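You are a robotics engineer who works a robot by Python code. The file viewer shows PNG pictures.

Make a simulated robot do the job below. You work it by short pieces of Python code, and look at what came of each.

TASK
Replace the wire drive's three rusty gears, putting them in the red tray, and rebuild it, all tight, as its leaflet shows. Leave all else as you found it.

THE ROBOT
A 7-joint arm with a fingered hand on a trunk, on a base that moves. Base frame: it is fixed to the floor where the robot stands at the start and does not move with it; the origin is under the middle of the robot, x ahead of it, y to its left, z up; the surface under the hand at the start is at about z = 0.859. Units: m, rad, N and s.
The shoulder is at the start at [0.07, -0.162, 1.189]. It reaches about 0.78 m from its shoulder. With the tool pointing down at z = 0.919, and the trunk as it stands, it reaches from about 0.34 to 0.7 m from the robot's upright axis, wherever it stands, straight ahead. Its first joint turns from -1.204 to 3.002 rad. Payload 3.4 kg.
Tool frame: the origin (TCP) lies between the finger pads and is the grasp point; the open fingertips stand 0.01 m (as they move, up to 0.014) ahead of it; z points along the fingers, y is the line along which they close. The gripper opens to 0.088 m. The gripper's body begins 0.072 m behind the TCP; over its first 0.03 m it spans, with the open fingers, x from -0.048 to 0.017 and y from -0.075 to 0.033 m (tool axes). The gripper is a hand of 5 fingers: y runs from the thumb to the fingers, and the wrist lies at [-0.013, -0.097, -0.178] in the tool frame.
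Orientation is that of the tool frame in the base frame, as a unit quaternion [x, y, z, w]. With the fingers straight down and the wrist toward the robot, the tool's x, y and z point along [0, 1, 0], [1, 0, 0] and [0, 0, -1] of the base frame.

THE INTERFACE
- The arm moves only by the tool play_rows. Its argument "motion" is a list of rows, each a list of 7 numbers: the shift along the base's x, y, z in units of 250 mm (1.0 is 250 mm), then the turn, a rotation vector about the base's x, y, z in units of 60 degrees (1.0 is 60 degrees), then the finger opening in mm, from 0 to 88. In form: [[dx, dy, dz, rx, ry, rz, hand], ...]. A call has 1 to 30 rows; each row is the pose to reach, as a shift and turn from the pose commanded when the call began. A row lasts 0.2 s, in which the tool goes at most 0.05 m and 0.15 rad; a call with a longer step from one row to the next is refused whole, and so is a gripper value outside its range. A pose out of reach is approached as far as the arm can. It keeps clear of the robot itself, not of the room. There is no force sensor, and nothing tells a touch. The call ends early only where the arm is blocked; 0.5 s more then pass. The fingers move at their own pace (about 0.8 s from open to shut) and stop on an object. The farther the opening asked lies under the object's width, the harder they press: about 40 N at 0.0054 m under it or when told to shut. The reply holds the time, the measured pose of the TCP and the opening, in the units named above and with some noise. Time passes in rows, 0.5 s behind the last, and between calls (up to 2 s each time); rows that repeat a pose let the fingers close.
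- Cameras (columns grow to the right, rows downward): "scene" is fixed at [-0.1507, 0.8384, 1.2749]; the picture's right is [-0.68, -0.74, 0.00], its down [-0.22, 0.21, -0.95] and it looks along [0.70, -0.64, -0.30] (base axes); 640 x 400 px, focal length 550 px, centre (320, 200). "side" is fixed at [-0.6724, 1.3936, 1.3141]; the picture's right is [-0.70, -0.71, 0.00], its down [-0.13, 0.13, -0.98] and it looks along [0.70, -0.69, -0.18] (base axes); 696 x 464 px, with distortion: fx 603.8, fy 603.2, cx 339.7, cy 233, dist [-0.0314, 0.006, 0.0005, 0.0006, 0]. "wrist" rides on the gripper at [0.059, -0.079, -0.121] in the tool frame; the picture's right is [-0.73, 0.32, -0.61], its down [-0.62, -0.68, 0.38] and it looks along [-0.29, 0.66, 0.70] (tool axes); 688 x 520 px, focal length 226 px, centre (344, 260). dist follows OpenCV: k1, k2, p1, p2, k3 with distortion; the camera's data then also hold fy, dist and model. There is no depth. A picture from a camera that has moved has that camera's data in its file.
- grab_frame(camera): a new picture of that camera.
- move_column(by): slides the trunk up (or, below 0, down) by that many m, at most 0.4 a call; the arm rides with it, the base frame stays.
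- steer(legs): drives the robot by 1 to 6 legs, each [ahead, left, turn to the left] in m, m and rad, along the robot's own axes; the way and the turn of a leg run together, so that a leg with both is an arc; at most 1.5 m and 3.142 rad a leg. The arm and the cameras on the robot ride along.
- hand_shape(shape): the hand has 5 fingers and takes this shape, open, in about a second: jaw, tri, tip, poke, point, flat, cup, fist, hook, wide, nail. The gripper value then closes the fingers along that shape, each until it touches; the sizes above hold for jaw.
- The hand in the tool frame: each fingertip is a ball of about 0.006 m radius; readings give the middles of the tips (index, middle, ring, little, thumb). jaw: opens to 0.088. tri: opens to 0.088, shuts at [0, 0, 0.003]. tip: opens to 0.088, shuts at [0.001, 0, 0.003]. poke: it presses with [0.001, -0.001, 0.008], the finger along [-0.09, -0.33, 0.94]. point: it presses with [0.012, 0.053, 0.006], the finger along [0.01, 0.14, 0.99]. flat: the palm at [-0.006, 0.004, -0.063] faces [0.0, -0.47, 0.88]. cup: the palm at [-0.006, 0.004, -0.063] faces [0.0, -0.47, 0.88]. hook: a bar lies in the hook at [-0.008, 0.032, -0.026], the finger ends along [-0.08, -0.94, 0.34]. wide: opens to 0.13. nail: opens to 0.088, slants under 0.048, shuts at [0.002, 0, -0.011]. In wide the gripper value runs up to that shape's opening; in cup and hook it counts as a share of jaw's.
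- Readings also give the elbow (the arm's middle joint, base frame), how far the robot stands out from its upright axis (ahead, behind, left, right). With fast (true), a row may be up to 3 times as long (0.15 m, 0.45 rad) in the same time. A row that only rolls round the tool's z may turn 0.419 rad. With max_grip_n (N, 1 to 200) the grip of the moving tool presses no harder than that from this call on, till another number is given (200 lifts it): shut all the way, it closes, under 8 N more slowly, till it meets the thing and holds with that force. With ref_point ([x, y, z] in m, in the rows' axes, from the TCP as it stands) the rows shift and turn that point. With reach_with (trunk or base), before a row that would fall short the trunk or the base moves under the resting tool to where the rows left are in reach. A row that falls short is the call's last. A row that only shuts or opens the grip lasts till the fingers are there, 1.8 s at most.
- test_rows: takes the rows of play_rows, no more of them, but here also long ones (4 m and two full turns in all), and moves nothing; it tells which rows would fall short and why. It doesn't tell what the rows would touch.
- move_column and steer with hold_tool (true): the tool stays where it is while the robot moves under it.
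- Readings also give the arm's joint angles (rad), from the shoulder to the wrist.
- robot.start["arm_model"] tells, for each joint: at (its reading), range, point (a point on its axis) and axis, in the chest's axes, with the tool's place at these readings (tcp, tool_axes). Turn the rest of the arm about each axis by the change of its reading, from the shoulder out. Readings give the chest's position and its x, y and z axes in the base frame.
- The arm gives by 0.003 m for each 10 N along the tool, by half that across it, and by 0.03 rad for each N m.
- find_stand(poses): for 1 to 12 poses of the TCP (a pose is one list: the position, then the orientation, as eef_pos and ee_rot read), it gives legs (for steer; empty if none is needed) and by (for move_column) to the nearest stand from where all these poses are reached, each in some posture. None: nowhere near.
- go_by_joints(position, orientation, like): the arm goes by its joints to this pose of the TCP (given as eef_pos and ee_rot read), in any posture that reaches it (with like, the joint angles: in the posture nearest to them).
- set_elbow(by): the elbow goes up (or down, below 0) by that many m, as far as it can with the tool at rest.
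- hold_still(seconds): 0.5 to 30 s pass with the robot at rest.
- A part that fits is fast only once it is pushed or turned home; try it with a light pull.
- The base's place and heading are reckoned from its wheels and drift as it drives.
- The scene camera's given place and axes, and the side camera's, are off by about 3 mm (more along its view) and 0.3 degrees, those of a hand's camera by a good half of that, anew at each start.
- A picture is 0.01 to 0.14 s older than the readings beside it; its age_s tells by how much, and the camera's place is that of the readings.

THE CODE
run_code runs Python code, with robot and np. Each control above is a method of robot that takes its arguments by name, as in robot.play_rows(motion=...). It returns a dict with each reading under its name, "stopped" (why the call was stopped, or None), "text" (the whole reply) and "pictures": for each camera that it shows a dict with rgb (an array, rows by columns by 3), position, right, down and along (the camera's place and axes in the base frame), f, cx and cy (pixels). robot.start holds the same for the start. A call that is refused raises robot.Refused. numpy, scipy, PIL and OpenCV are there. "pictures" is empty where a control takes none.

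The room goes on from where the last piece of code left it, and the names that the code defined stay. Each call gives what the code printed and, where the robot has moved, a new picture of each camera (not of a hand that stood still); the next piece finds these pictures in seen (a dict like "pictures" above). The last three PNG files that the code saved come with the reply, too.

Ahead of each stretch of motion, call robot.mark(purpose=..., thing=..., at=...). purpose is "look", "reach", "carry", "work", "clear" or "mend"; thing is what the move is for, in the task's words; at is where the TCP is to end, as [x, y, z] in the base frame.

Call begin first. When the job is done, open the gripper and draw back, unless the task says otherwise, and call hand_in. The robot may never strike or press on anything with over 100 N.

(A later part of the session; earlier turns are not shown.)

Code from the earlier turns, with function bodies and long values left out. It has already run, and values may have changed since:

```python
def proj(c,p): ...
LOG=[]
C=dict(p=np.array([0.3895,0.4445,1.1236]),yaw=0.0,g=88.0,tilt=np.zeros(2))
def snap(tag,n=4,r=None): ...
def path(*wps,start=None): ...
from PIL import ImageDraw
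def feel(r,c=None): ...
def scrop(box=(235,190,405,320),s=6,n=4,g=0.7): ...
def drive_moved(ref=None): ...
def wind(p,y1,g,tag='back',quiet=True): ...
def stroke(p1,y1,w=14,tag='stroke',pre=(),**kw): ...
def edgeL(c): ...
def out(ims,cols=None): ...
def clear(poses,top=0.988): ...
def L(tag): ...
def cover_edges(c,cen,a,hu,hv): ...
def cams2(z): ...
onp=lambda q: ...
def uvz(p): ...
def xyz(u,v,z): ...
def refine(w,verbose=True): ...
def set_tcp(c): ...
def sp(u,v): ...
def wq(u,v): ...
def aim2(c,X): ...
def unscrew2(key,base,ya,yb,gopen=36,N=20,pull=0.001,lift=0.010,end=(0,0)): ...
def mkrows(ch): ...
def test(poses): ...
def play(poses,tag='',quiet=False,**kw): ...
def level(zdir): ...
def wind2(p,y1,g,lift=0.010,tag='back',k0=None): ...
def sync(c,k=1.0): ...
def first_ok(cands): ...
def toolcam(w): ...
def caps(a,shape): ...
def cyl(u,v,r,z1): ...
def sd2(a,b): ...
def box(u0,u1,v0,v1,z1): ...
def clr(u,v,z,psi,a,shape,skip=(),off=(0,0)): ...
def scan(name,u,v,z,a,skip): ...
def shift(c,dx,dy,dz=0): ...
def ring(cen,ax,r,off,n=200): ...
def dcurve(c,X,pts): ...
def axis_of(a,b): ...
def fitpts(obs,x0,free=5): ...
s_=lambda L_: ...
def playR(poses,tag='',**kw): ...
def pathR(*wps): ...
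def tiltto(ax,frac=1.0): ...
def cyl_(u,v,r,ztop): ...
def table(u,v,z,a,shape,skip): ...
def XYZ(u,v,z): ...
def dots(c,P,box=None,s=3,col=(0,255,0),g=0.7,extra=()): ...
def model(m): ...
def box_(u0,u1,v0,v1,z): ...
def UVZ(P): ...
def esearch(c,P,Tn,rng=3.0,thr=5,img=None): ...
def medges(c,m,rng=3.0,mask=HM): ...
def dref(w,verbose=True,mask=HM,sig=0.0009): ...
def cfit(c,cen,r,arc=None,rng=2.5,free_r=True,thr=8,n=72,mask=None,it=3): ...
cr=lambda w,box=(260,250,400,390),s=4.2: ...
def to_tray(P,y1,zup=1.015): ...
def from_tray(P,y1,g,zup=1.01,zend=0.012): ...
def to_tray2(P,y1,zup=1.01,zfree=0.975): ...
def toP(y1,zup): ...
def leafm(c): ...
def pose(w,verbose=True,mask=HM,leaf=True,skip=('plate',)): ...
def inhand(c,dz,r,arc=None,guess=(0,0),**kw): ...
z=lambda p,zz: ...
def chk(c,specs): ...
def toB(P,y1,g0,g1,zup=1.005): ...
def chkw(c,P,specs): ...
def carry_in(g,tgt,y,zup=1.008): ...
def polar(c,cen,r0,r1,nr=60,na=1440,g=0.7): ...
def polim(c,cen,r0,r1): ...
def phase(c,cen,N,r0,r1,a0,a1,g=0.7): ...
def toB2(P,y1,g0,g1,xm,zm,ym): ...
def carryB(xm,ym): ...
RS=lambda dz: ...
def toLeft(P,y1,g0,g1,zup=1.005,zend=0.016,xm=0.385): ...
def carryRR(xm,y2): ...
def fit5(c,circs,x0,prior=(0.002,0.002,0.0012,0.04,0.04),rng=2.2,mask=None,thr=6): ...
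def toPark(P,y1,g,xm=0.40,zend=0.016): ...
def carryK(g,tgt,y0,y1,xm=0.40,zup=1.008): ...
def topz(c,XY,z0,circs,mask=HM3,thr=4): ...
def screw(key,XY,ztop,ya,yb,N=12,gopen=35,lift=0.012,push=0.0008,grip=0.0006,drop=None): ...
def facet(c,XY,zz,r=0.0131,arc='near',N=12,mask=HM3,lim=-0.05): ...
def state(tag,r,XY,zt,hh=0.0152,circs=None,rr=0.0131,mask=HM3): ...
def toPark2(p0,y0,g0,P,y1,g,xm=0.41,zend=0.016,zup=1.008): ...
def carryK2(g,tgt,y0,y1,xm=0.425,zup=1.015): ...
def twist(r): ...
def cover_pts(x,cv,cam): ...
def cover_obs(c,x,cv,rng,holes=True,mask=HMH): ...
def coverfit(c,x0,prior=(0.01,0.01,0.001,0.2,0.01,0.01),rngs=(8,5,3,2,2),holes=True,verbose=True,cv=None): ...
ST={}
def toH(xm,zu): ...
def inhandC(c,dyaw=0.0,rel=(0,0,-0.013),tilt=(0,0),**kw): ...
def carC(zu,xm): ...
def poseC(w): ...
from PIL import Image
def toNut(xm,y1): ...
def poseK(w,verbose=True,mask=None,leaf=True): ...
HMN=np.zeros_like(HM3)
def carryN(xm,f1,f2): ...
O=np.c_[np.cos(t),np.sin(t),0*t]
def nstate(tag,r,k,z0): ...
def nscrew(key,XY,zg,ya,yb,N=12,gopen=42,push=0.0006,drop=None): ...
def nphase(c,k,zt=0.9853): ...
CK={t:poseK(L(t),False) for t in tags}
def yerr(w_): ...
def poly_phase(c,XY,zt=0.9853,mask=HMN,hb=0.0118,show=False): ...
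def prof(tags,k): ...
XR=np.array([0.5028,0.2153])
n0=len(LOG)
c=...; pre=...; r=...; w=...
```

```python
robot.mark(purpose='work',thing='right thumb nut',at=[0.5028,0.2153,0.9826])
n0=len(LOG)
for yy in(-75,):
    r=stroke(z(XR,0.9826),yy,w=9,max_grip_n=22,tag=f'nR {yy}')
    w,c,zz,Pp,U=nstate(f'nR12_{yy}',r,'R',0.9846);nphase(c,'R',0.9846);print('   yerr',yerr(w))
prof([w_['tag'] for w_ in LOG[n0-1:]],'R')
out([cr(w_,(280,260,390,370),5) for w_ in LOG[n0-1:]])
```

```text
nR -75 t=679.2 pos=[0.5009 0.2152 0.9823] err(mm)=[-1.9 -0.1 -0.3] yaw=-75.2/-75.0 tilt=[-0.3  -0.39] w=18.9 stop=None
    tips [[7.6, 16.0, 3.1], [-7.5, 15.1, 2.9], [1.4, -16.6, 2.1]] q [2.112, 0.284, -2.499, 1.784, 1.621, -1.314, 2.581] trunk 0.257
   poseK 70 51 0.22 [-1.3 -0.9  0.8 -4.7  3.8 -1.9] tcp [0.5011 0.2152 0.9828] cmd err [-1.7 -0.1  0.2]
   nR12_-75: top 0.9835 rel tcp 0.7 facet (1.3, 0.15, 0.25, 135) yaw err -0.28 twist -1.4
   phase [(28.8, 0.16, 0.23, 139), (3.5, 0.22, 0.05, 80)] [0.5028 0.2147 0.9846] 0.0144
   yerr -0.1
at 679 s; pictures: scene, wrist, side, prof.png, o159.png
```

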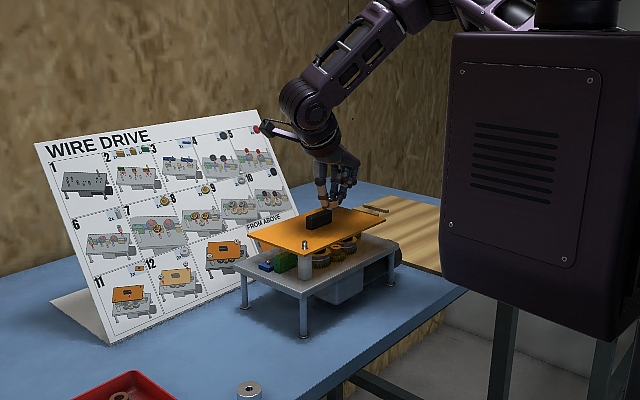

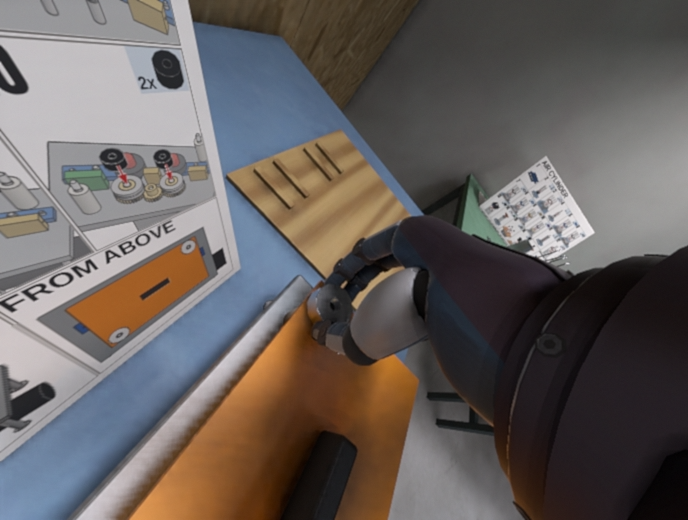

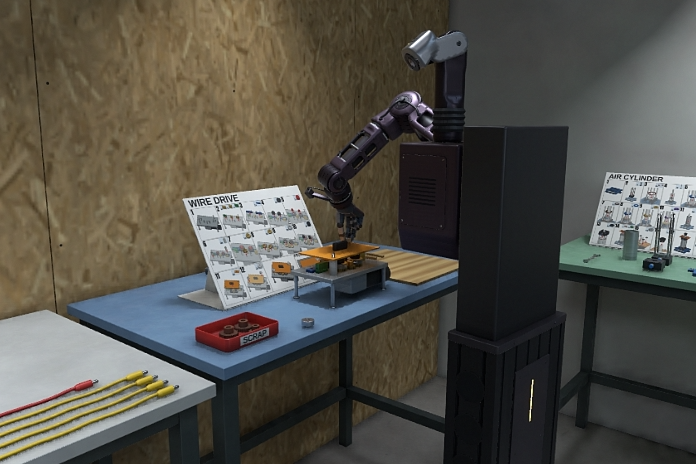

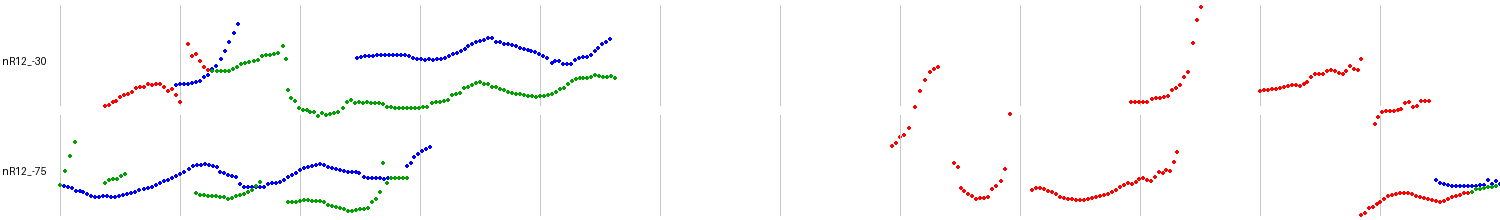

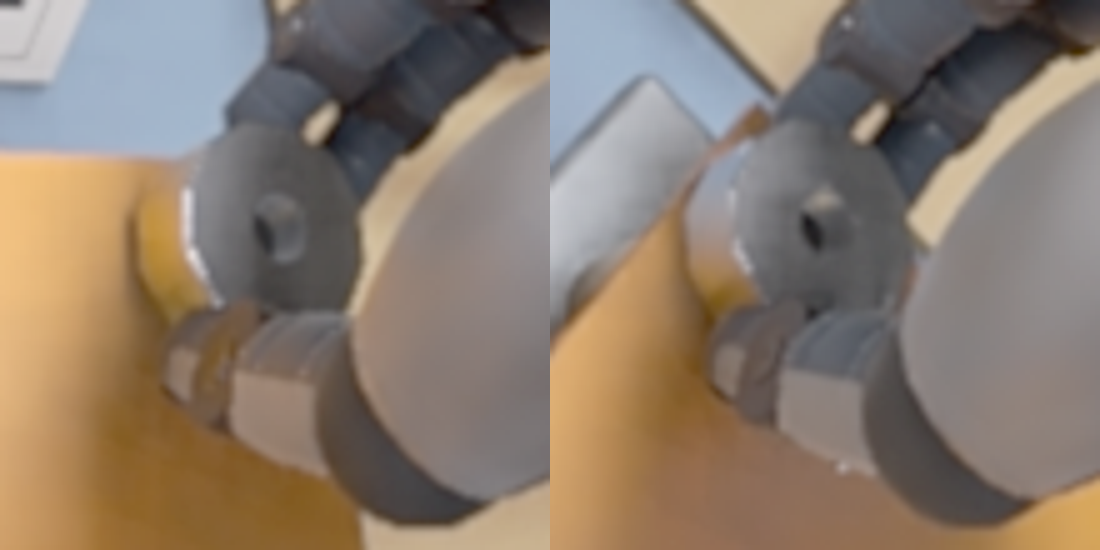

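```python
tags=['gripL','turnL1','backL','turnR','nR4','nR6_-30','nR12_-30','nR12_-75']
ims=[]
for t in tags:
    if t not in CK: CK[t]=poseK(L(t),False)
    c=CK[t];k='L' if 'L' in t else 'R'
    p,rr,E,e=cfit(c,z(ST[k],0.9853),0.0147,None,rng=3,thr=5,mask=HMN)
    u=proj(c,p[None])[0];b=(int(u[0])-14,int(u[1])-14,int(u[0])+14,int(u[1])+14)
    a=np.array(Image.fromarray(L(t)['rgb']).crop(b).resize((440,440),Image.BICUBIC)).astype(float);lo,hi=np.percentile(a,(0.5,97));a=np.clip((a-lo)/(hi-lo),0,1)*255
    ims.append(Image.fromarray(a.astype(np.uint8)));d=c['position']-p;print(t,np.round(p,4),round(rr*1000,2),'elev',round(np.degrees(np.arctan2(d[2],np.hypot(*d[:2]))),1))
out(ims,4)
```

```text
gripL [0.3966 0.3665 0.9853] 14.83 elev 50.9
turnL1 [0.3982 0.3659 0.9853] 13.89 elev 50.7
backL [0.3972 0.3649 0.9853] 14.5 elev 50.7
turnR [0.502  0.216  0.9853] 14.77 elev 52.3
nR4 [0.5012 0.2148 0.9853] 14.96 elev 51.5
nR6_-30 [0.5029 0.2151 0.9853] 14.97 elev 51.4
nR12_-30 [0.5035 0.2152 0.9853] 14.0 elev 51.0
nR12_-75 [0.5031 0.2151 0.9853] 14.13 elev 51.4
at 679 s; pictures: o160.png
```

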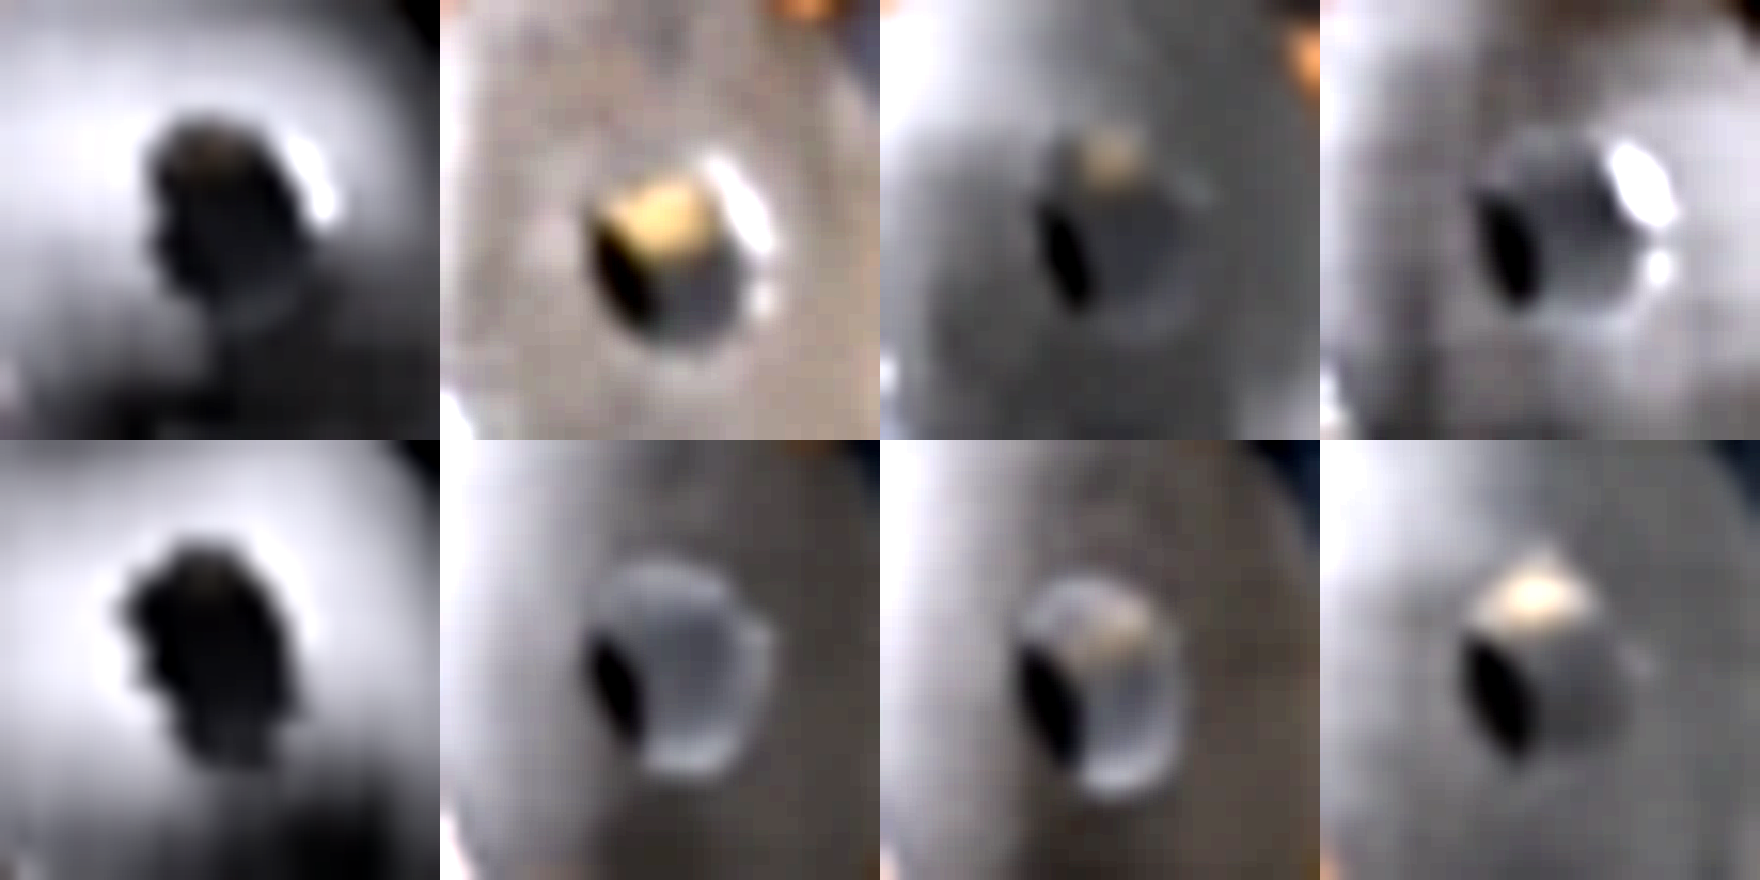

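```python
robot.mark(purpose='work',thing='right thumb nut',at=[0.5028,0.2153,0.9824])
n0=len(LOG)
r=wind(z(XR,0.9826),60,42)
w,c,zz,Pp,U=nstate('nR13open',r,'R',0.9854);nphase(c,'R');print('   yerr',yerr(w))
pre=[(z(XR,0.9826),60,0)]
for yy in(15,-30):
    r=stroke(z(XR,0.9824),yy,w=9,pre=pre,max_grip_n=22,tag=f'nR {yy}');pre=[]
    w,c,zz,Pp,U=nstate(f'nR13_{yy}',r,'R',0.9854);nphase(c,'R');print('   yerr',yerr(w))
    if twist(r)>=5 or np.linalg.norm(np.array(r['eef_pos'][:2])-XR)>0.004: break
prof([w_['tag'] for w_ in LOG[n0-1:]],'R')
out([cr(w_,(280,260,390,370),5) for w_ in LOG[n0:]])
```

```text
poseK 309 133 0.42 [ 0.2  0.  -0.4  1.3 -2.7 -1.5] tcp [0.5034 0.2155 0.9822] cmd err [ 0.6  0.2 -0.4]
   nR13open: top 0.9851 rel tcp 2.9 facet (1.3, 0.15, 0.1, 132) yaw err -0.00 twist -0.5
   phase [(2.7, 0.2, 0.12, 153), (3.9, 0.16, 0.11, 67)] [0.5029 0.2162 0.9853] 0.0148
   yerr -0.16
nR 15 t=686.5 pos=[0.5033 0.2151 0.9814] err(mm)=[ 0.5 -0.2 -1. ] yaw=15.3/15.0 tilt=[ 0.2 -0.3] w=17.3 stop=None
    tips [[6.5, 15.8, 4.0], [-6.5, 15.6, 2.7], [-0.1, -17.5, 1.5]] q [1.841, 0.969, -2.049, 2.047, 1.016, -0.869, 1.059] trunk 0.257
   poseK 396 88 0.26 [-0.1 -0.3  0.2  1.1  0.4 -0.2] tcp [0.5033 0.2144 0.9821] cmd err [ 0.5 -0.9 -0.3]
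   nR13_15: top 0.9859 rel tcp 3.8 facet (6.3, 0.02, 0.2, 149) yaw err 0.32 twist 0.1
   phase [(27.4, 0.12, 0.17, 149), (25.2, 0.22, 0.07, 66)] [0.5025 0.2152 0.9853] 0.0149
   yerr 0.29
nR -30 t=688.0 pos=[0.5029 0.2155 0.9813] err(mm)=[ 0.1  0.2 -1.1] yaw=-29.2/-30.0 tilt=[-0.12 -0.47] w=16.9 stop=None
    tips [[8.7, 13.8, 2.7], [-6.2, 15.7, 3.7], [-6.5, -17.6, 0.6]] q [1.936, 0.705, -2.175, 2.059, 1.005, -1.323, 1.99] trunk 0.257
   poseK 190 48 0.21 [ 0.3  0.5  0.6  1.8 -1.9 -1.2] tcp [0.5029 0.2147 0.9819] cmd err [ 0.1 -0.6 -0.5]
   nR13_-30: top 0.9857 rel tcp 3.7 facet (1.1, 0.13, 0.15, 140) yaw err 1.01 twist 7.8
   phase [(0.2, 0.23, 0.13, 138), (19.7, 0.22, 0.25, 71)] [0.5025 0.2155 0.9853] 0.0148
   yerr 0.86
at 688 s; pictures: scene, wrist, side, prof.png, o161.png
```

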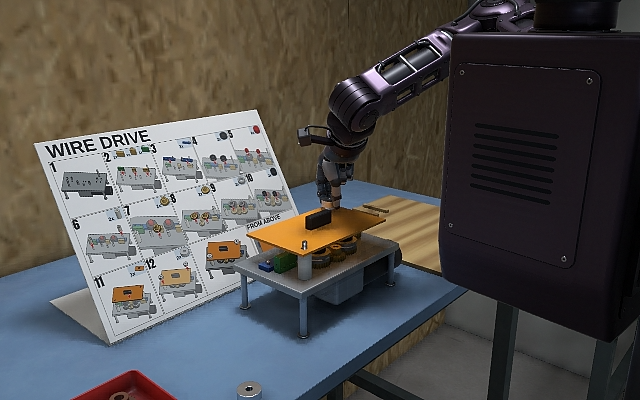

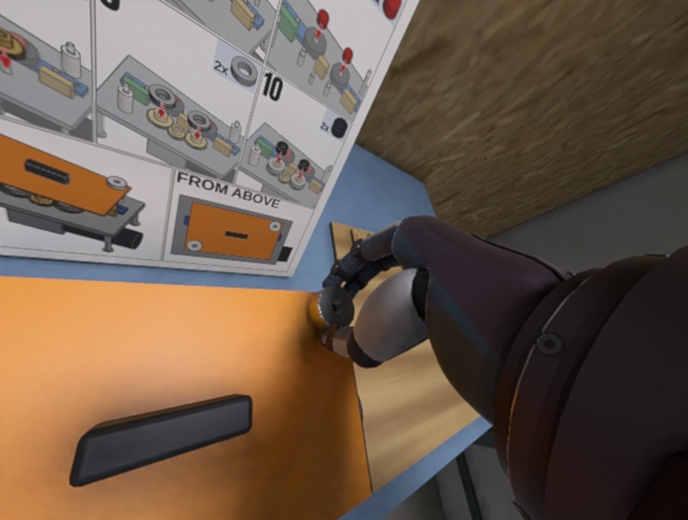

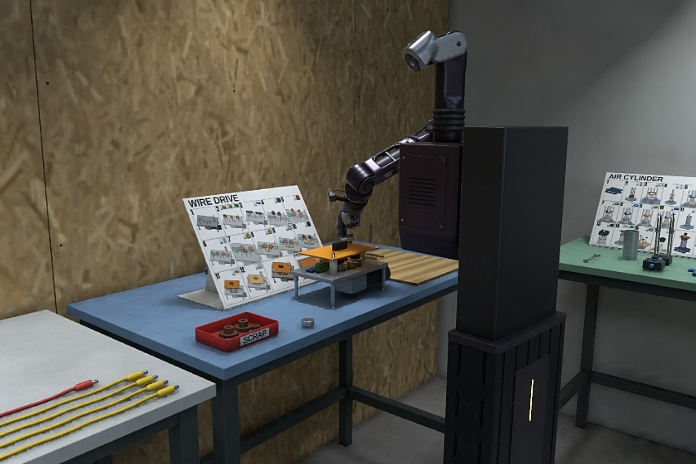

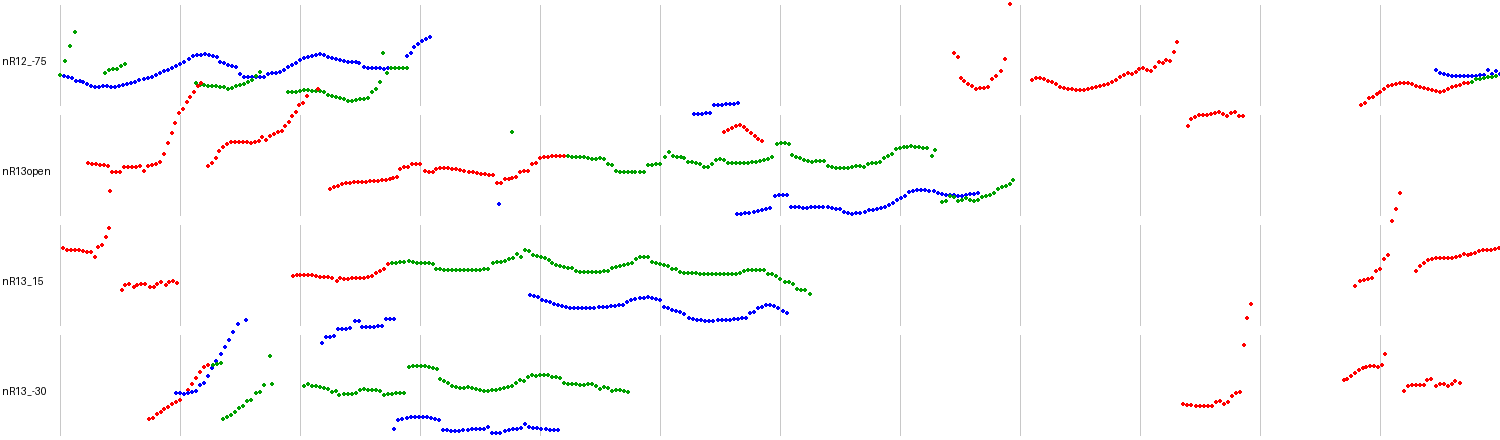

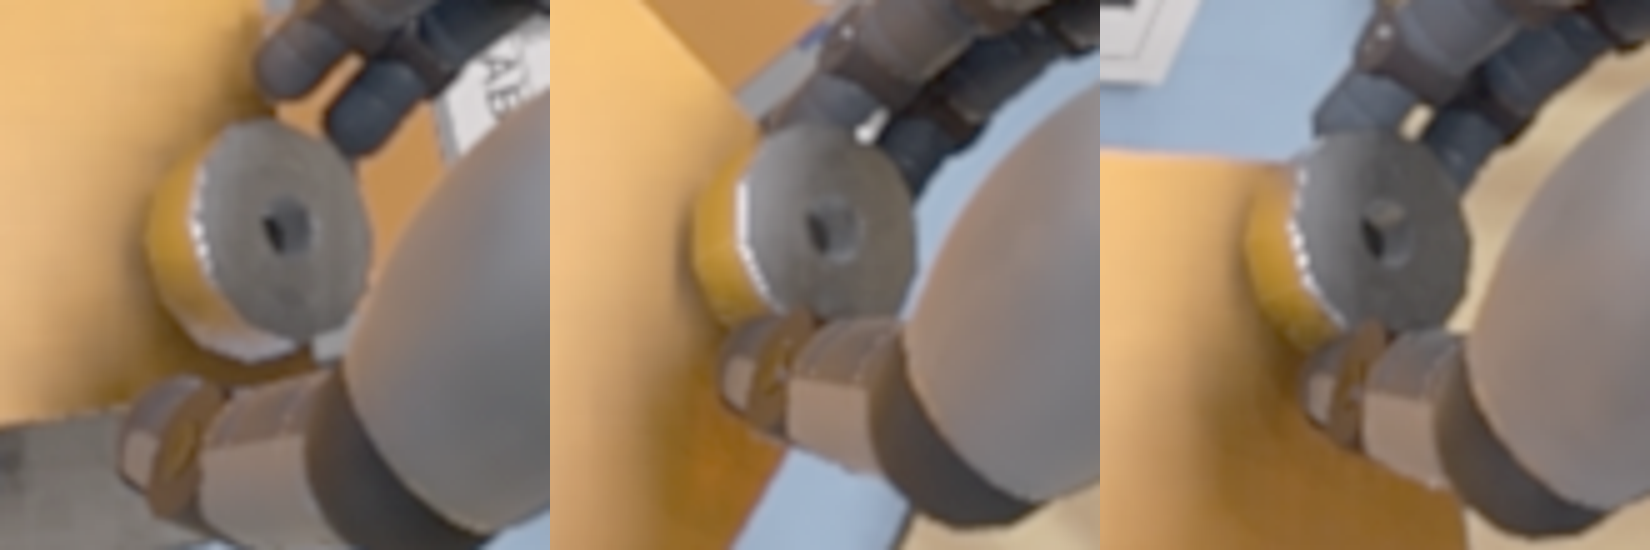

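```python
robot.mark(purpose='work',thing='right thumb nut',at=[0.5028,0.2153,0.9824])
r=stroke(z(XR,0.9824),-42,w=5,max_grip_n=32,tag='nR -42')
w,c,zz,Pp,U=nstate('nR14',r,'R',0.9854);nphase(c,'R');print('   yerr',yerr(w));drive_moved()
prof(['nR13_-30','nR14'],'R')
out([cr(w_,(280,260,390,370),5) for w_ in LOG[-2:]])
```

```text
nR -42 t=689.1 pos=[0.4989 0.209  0.9806] err(mm)=[-3.9 -6.3 -1.8] yaw=-42.0/-42.0 tilt=[ 0.2  -0.16] w=14.5 stop=None
    tips [[6.2, 15.7, 3.4], [-7.8, 8.2, 1.2], [-3.9, -13.4, 0.9]] q [1.984, 0.6, -2.25, 2.009, 1.127, -1.377, 2.199] trunk 0.257
   poseK 140 49 0.19 [ 0.9  0.5  1.3  1.  -3.   0.3] tcp [0.4987 0.2096 0.9813] cmd err [-4.1 -5.7 -1.1]
   nR14: top 0.9852 rel tcp 3.9 facet (1.2, 0.18, 0.15, 195) yaw err 0.17 twist 3.1
   phase [(0.6, 0.2, 0.16, 196), (0.0, 0.16, 0.13, 75)] [0.5023 0.2157 0.9853] 0.0147
   yerr 0.08
   drive shift px [(-0.01, 0.04, 1.0), (0.15, -0.09, 0.88), (0.11, 0.02, 0.69), (-0.1, 0.13, 0.88)]
at 689 s; pictures: scene, wrist, side, prof.png, o162.png
```

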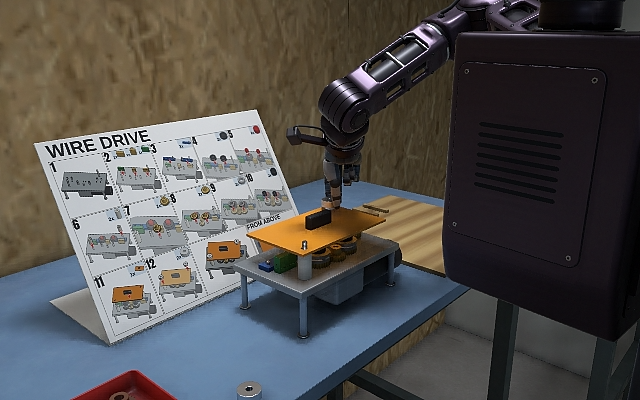

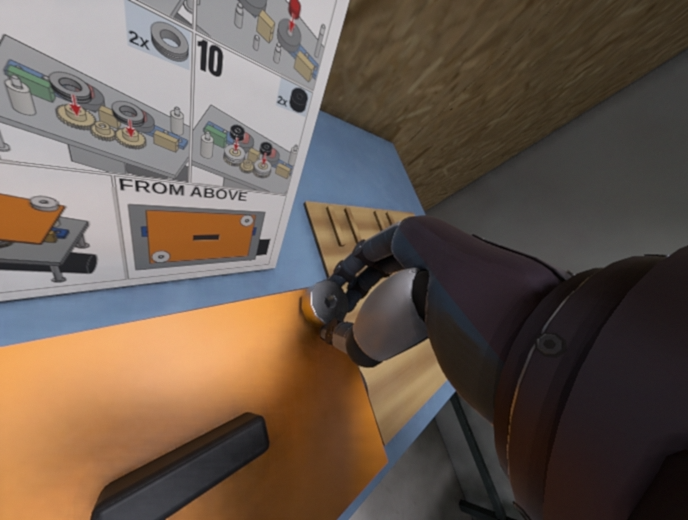

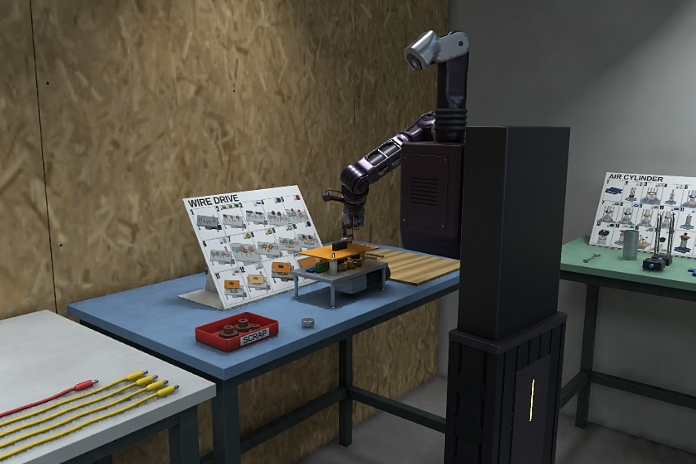

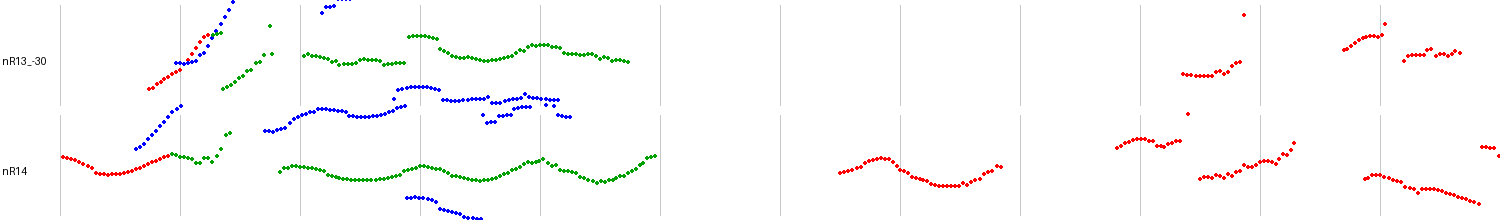

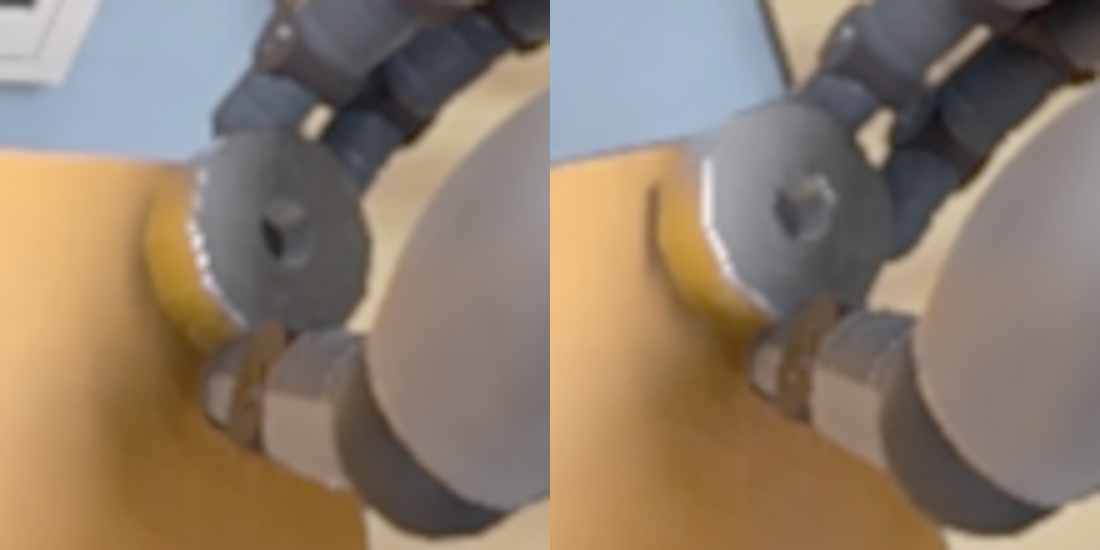

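```python
p0=z(XR,0.9826);y0=C['yaw'];P=np.array([0.3087,0.5305])
rel=[(p0,y0,42)]
def toNut(xm,y1,f):
    return path((p0+[0,0,0.008],y0,42),(p0+[-0.001,0.001,0.024],y0+3,42),([0.485,0.245,1.02],y0+8,42),([xm,0.36,1.024],y0+(y1-y0)*f,44),([0.36,0.45,1.005],y1-12,44),([P[0]+0.012,P[1]-0.018,0.955],y1,44),(z(P,0.915),y1,44),(z(P,0.895),y1,44),(z(P,0.887),y1,44),start=rel[-1])
ps=first_ok([rel+toNut(*a) for a in((0.42,25,0.5),(0.43,25,0.6),(0.42,20,0.4))]);print(clear(ps[6:],0.991))
robot.mark(purpose='clear',thing='right thumb nut',at=[float(x) for x in ps[2][0]])
r=play(ps[:3],'release',quiet=True,max_grip_n=8)
w=snap('nRdone',n=8,r=r)
robot.mark(purpose='reach',thing='left thumb nut',at=[float(P[0]),float(P[1]),0.8645])
r=play(ps[3:],'to nL')
w=snap('overNL',n=10,r=r);c=refine(w)
chkw(c,P,[('top',0.8668,0.0146,None),('hole',0.8668,0.0043,None)])
prof(['nR14','nRdone','aboveR'],'R')
out([cr(w,(260,250,400,390),5),cr(L('nRdone'),(240,260,380,400),5)])
```

```text
path 0 17 {'drive': 0.051, 'tray': 0.063, 'leaf': 0.158}
{'drive': 0.042, 'tray': 0.063, 'leaf': 0.158}
to nL t=694.9 pos=[0.308  0.5307 0.8875] err(mm)=[-0.7  0.2  0.5] yaw=24.8/25.0 tilt=[ 0.29 -0.19] w=43.3 stop=None
    tips [[7.0, 28.2, 5.2], [-7.1, 28.0, 3.1], [-0.1, -27.9, 3.1]] q [1.6, -0.169, -2.091, 2.129, 0.688, -1.4, 2.117] trunk 0.257
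   refine 113 [ 0.1 -1.1 -0.1] [-1.1  0.2  0. ] tcp [0.3091 0.5309 0.888 ] cmd err [0.4 0.4 1. ]
   top [0.3084 0.5309 0.8668] rel [ -0.71   0.03 -21.17] 14.62 70 0.19
   hole [0.3083 0.5311 0.8668] rel [ -0.74   0.22 -21.17] 4.21 72 0.11
at 695 s; pictures: scene, wrist, side, prof.png, o163.png
```

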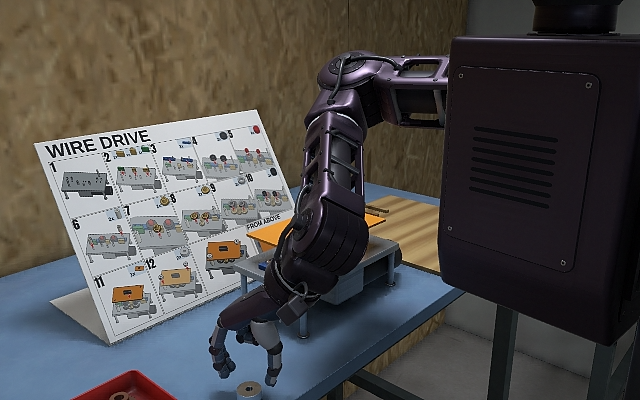

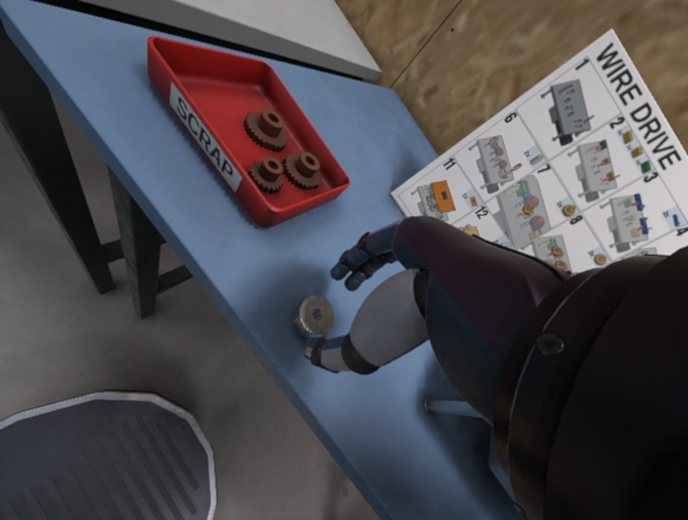

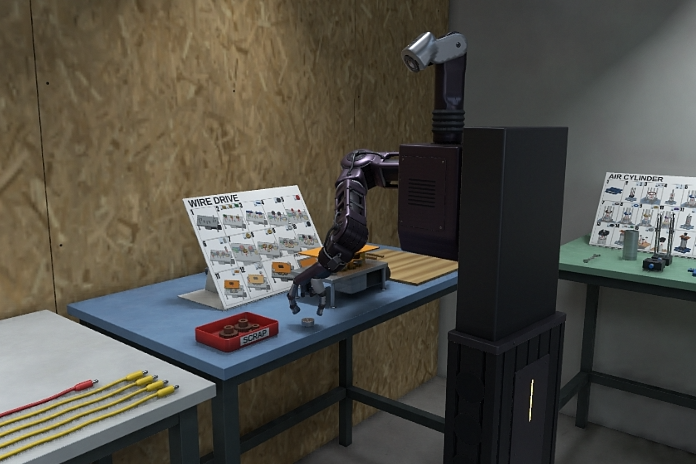

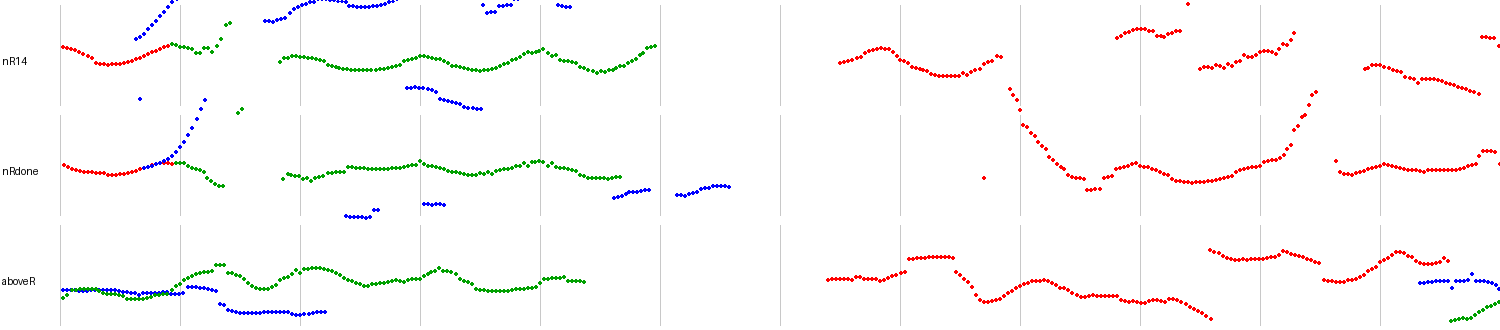

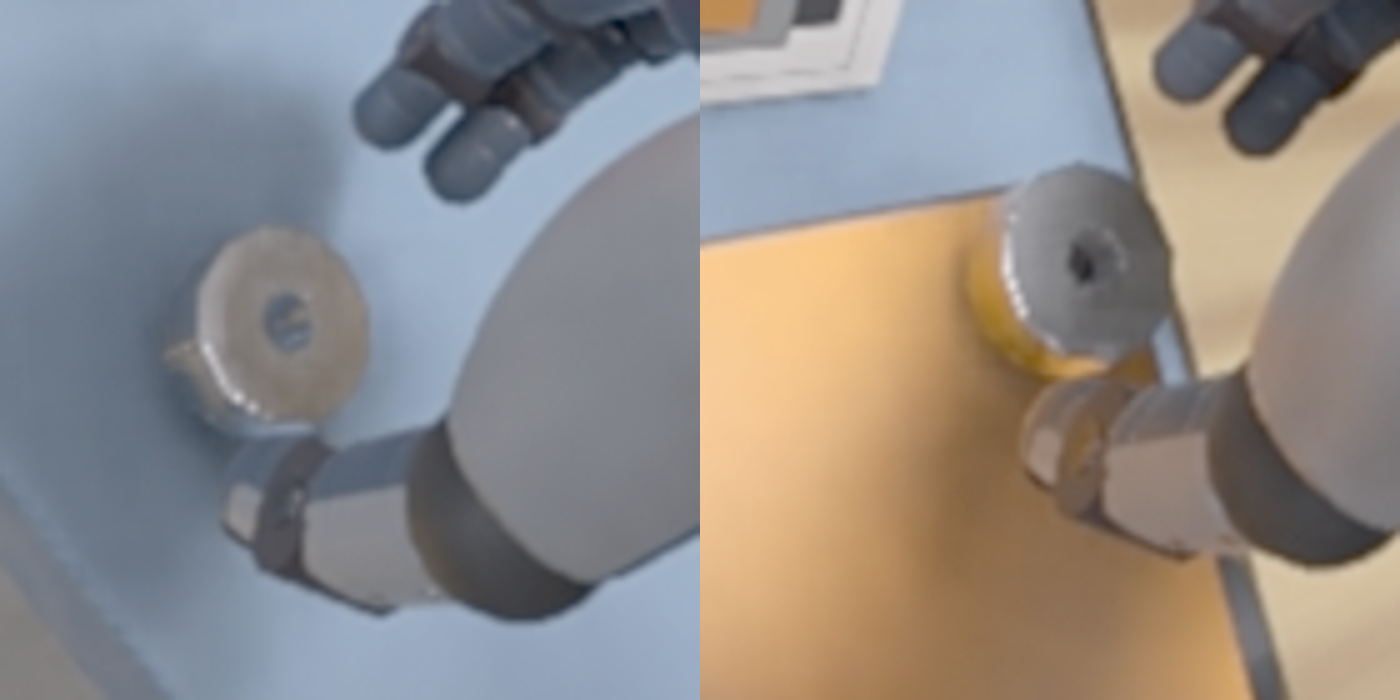

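```python
g=np.array([0.3084,0.5307,0.8638]);y=C['yaw']
robot.mark(purpose='reach',thing='left thumb nut',at=[float(x) for x in g])
r=play([(g+[0,0,0.010],y,42),(g+[0,0,0.002],y,40),(g,y,38),(g,y,0)],'grip nL',max_grip_n=8);feel(r)
w=snap('gripNL',n=10,r=r);c=refine(w)
for nm,rr_ in(('top',0.0146),('hole',0.0042)):
    p,rr,E,res=cfit(c,z(g,0.8668),rr_,None,rng=2.5,thr=4,mask=HMN);print(nm,np.round((p-c['tcp'])*1000,2),round(rr*1000,2),len(E),round(res,2))
out([cr(w,(260,250,400,390),5)])
```

```text
grip nL t=697.3 pos=[0.3085 0.5311 0.8648] err(mm)=[0.1 0.4 1. ] yaw=24.8/25.0 tilt=[ 0.29 -0.19] w=21.3 stop=None
    tips [[6.9, 14.3, 3.9], [-7.2, 16.3, 3.3], [-0.4, -19.4, 2.6]] q [1.506, -0.166, -2.133, 2.079, 0.607, -1.405, 2.1] trunk 0.257
   felt centre tool(mm) [-2.51 -1.3 ] dia 24.4 world [0.3084 0.5283 0.8615]
   refine 137 [ 0.  -0.2 -0.5] [-0.9 -0.1 -0.7] tcp [0.3089 0.5312 0.8641] cmd err [0.5 0.5 0.3]
top [-1.46 -2.05  2.75] 14.96 39 0.25
hole [-1.25 -1.34  2.75] 4.03 71 0.12
at 697 s; pictures: scene, wrist, side, o164.png
```

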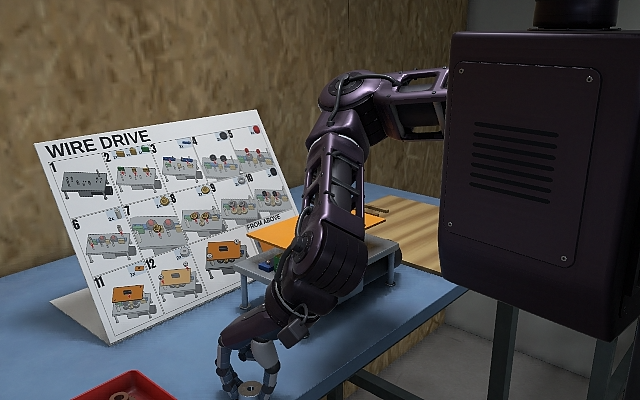

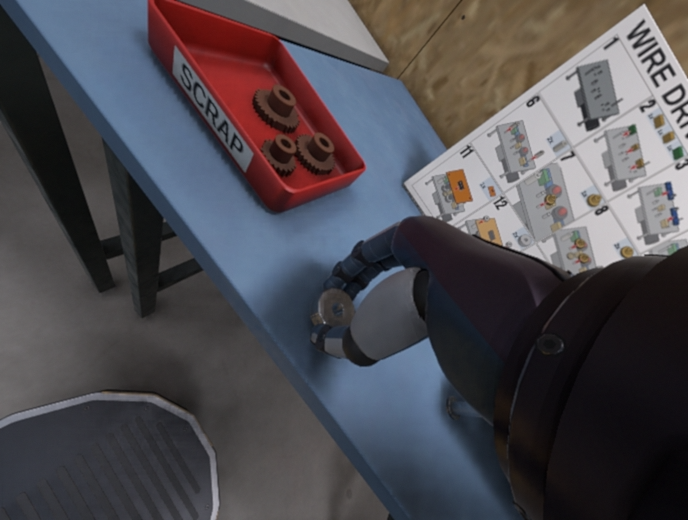

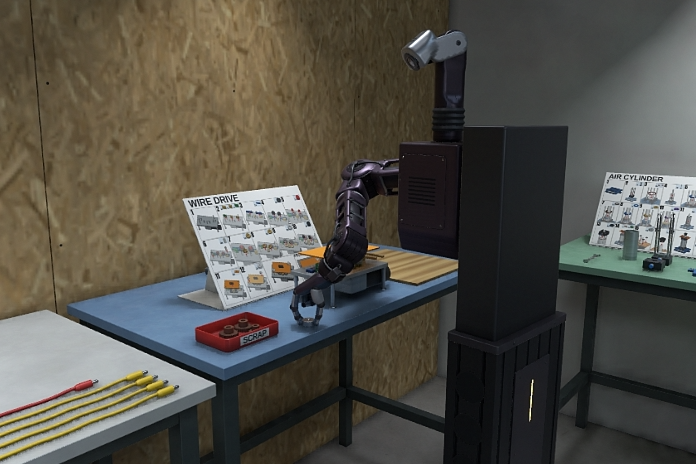

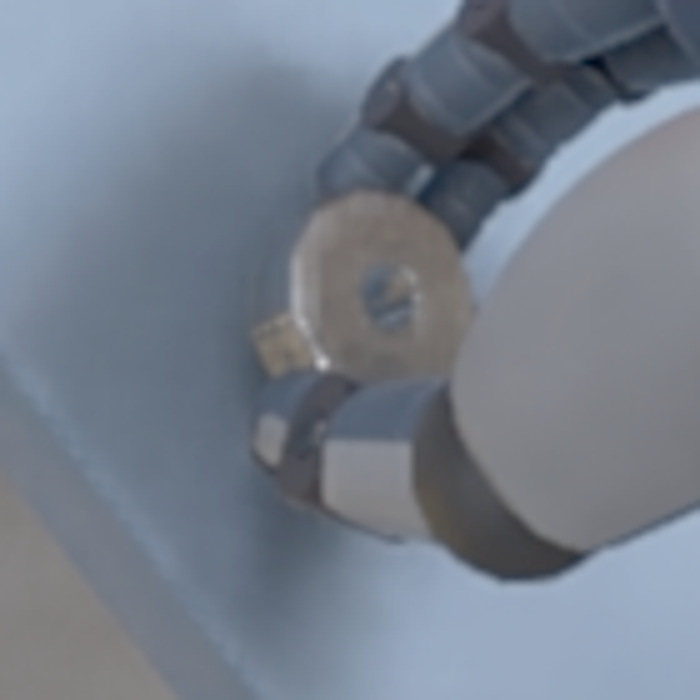

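```python
g=C['p'].copy();y0=C['yaw'];tgt=np.array([0.3954,0.3652,0.9970]);y1=188
def carryN(xm,ya,yb):
    return path((g+[0,0,0.006],y0,0),(g+[0,0,0.022],y0,0),(z(g+[0.003,-0.003,0],0.925),y0+6,0),([0.34,0.50,0.985],ya,0),([xm,0.43,1.015],yb,0),(z(tgt+[0,0.010,0],1.014),y1-12,0),(z(tgt+[0,0.001,0],tgt[2]+0.010),y1-4,0),(tgt+[0,0,0.004],y1,0),(tgt+[0,0,0.001],y1,0),(tgt,y1,0))
ps=first_ok([carryN(*a) for a in((0.385,52,110),(0.40,45,100),(0.39,40,70),(0.41,52,120))]);print(clear(ps[6:],0.991))
robot.mark(purpose='carry',thing='left thumb nut',at=[float(x) for x in tgt])
r=play(ps,'nL over stud');feel(r)
w=snap('overSL',n=14,r=r);c=poseK(w)
for nm,rr_ in(('top',0.0146),('hole',0.0045)):
    p,rr,E,res=cfit(c,c['tcp']+[0.0015,0.001,0.0025],rr_,None,rng=2.5,thr=4,mask=HMN);print(nm,'rel',np.round((p-c['tcp'])*1000,2),'to stud',np.round((p-ST['L'])*1000,2),round(rr*1000,2),len(E),round(res,2))
x,Pp,U=fit5(c,((0.0146,0,None),(0.0045,0,None),(0.0148,-0.0115,'near')),[0.0015,0.001,0.0025,0,0],prior=(0.002,0.002,0.0002,0.03,0.03),mask=HMN,thr=4);print('top-stud',np.round((c['tcp']+x[:3]-ST['L'])*1000,2),'bottom',np.round((c['tcp'][:2]+x[:2]-0.016*x[3:]-ST['L'][:2])*1000,2))
out([dots(c,Pp,(280,260,390,370),8,extra=[(U,(255,0,0)),(z(ST['L'],0.9695)+0.004*O,(0,255,255))])])
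```

```text
path 0 25 {'drive': 0.034, 'tray': 0.156, 'leaf': 0.158}
{'drive': 0.026, 'tray': 0.156, 'leaf': 0.158}
nL over stud t=703.1 pos=[0.3946 0.3664 0.9971] err(mm)=[-0.8  1.2  0.1] yaw=187.5/188.0 tilt=[0.06 0.25] w=20.5 stop=None
    tips [[7.1, 14.1, 2.6], [-7.7, 16.0, 3.6], [-0.9, -18.8, 3.0]] q [2.03, 0.077, -2.368, 1.513, -0.443, 1.403, 0.696] trunk 0.257
   felt centre tool(mm) [-2.36 -1.02] dia 23.7 world [0.3953 0.3689 0.994 ]
   poseK 0 85 0.2 [-0.  -0.9  0.5  0.9 -0.3 -4.3] tcp [0.3951 0.365  0.9978] cmd err [-0.3 -0.2  0.8]
top rel [1.04 2.79 2.5 ] to stud [-0.76  1.64 19.69] 15.13 38 0.27
hole rel [0.89 2.03 2.5 ] to stud [-0.92  0.87 19.69] 4.01 68 0.14
   fit5 [0.36 2.32 2.44] lean deg [ 0.1 -2.9] 122 0.31
top-stud [-1.45  1.17 19.62] bottom [-1.46  1.98]
at 703 s; pictures: scene, wrist, side, o165.png
```

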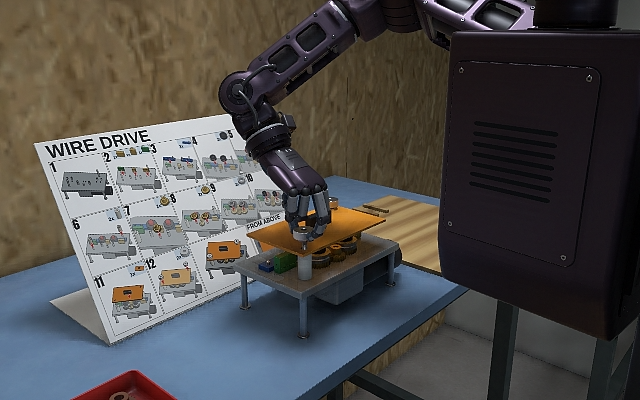

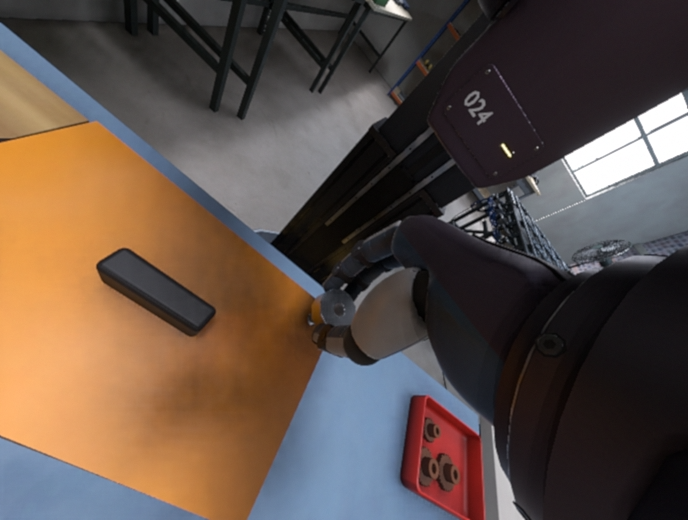

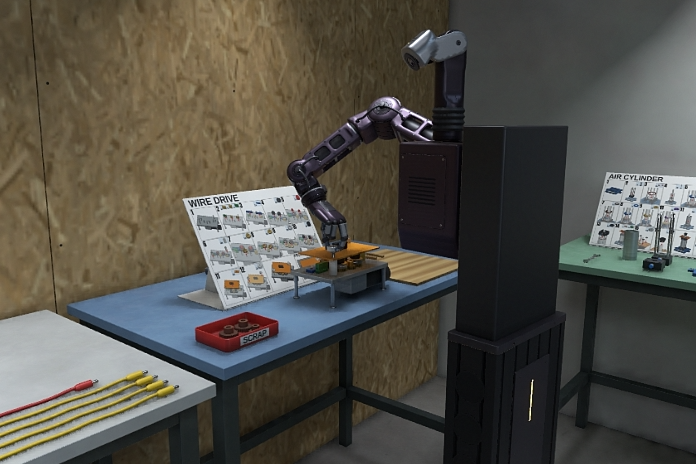

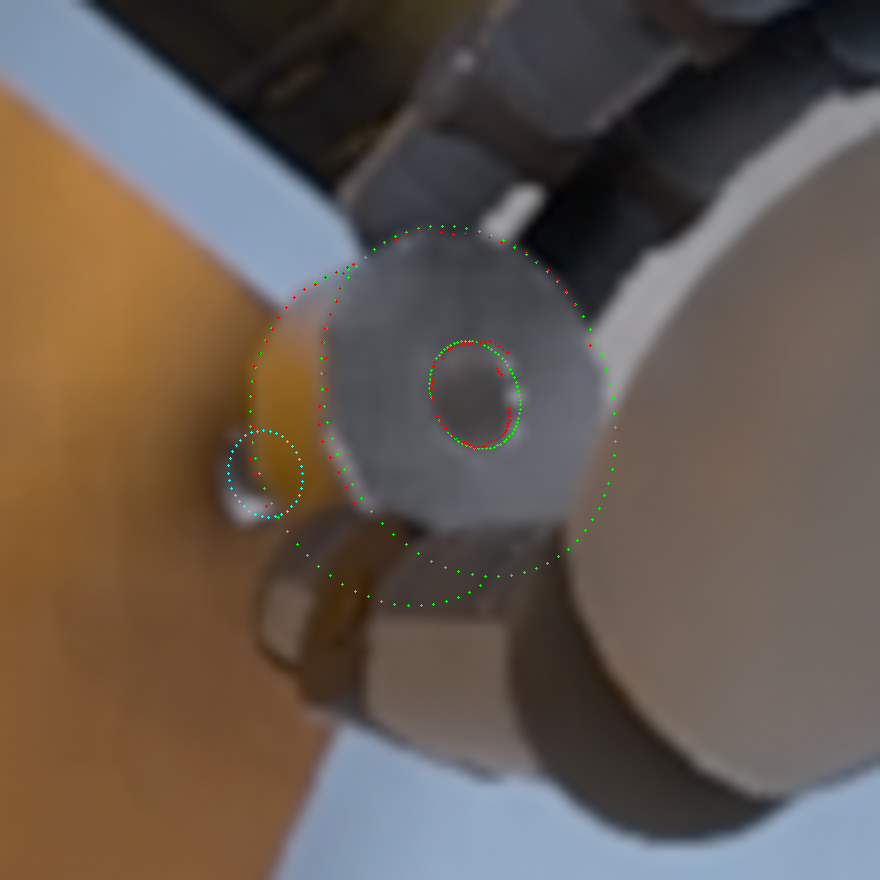

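```python
w=snap('overSL2',n=16);c=poseK(w)
for nm,rr_ in(('top',0.0146),('hole',0.0045)):
    p,rr,E,res=cfit(c,c['tcp']+[0.001,0.002,0.0025],rr_,None,rng=2.5,thr=4,mask=HMN);print(nm,'rel',np.round((p-c['tcp'])*1000,2),'to stud',np.round((p-ST['L'])*1000,2),round(rr*1000,2),len(E),round(res,2))
out([scrop((280,215,330,265),16,n=8)])
```

```text
poseK 0 85 0.21 [-0.  -0.9  0.5  0.8 -0.3 -4.4] tcp [0.3951 0.365  0.9978] cmd err [-0.3 -0.2  0.8]
top rel [1.04 2.76 2.5 ] to stud [-0.76  1.6  19.71] 15.11 38 0.27
hole rel [0.87 2.02 2.5 ] to stud [-0.94  0.86 19.71] 4.01 68 0.14
at 703 s; pictures: o166.png
```

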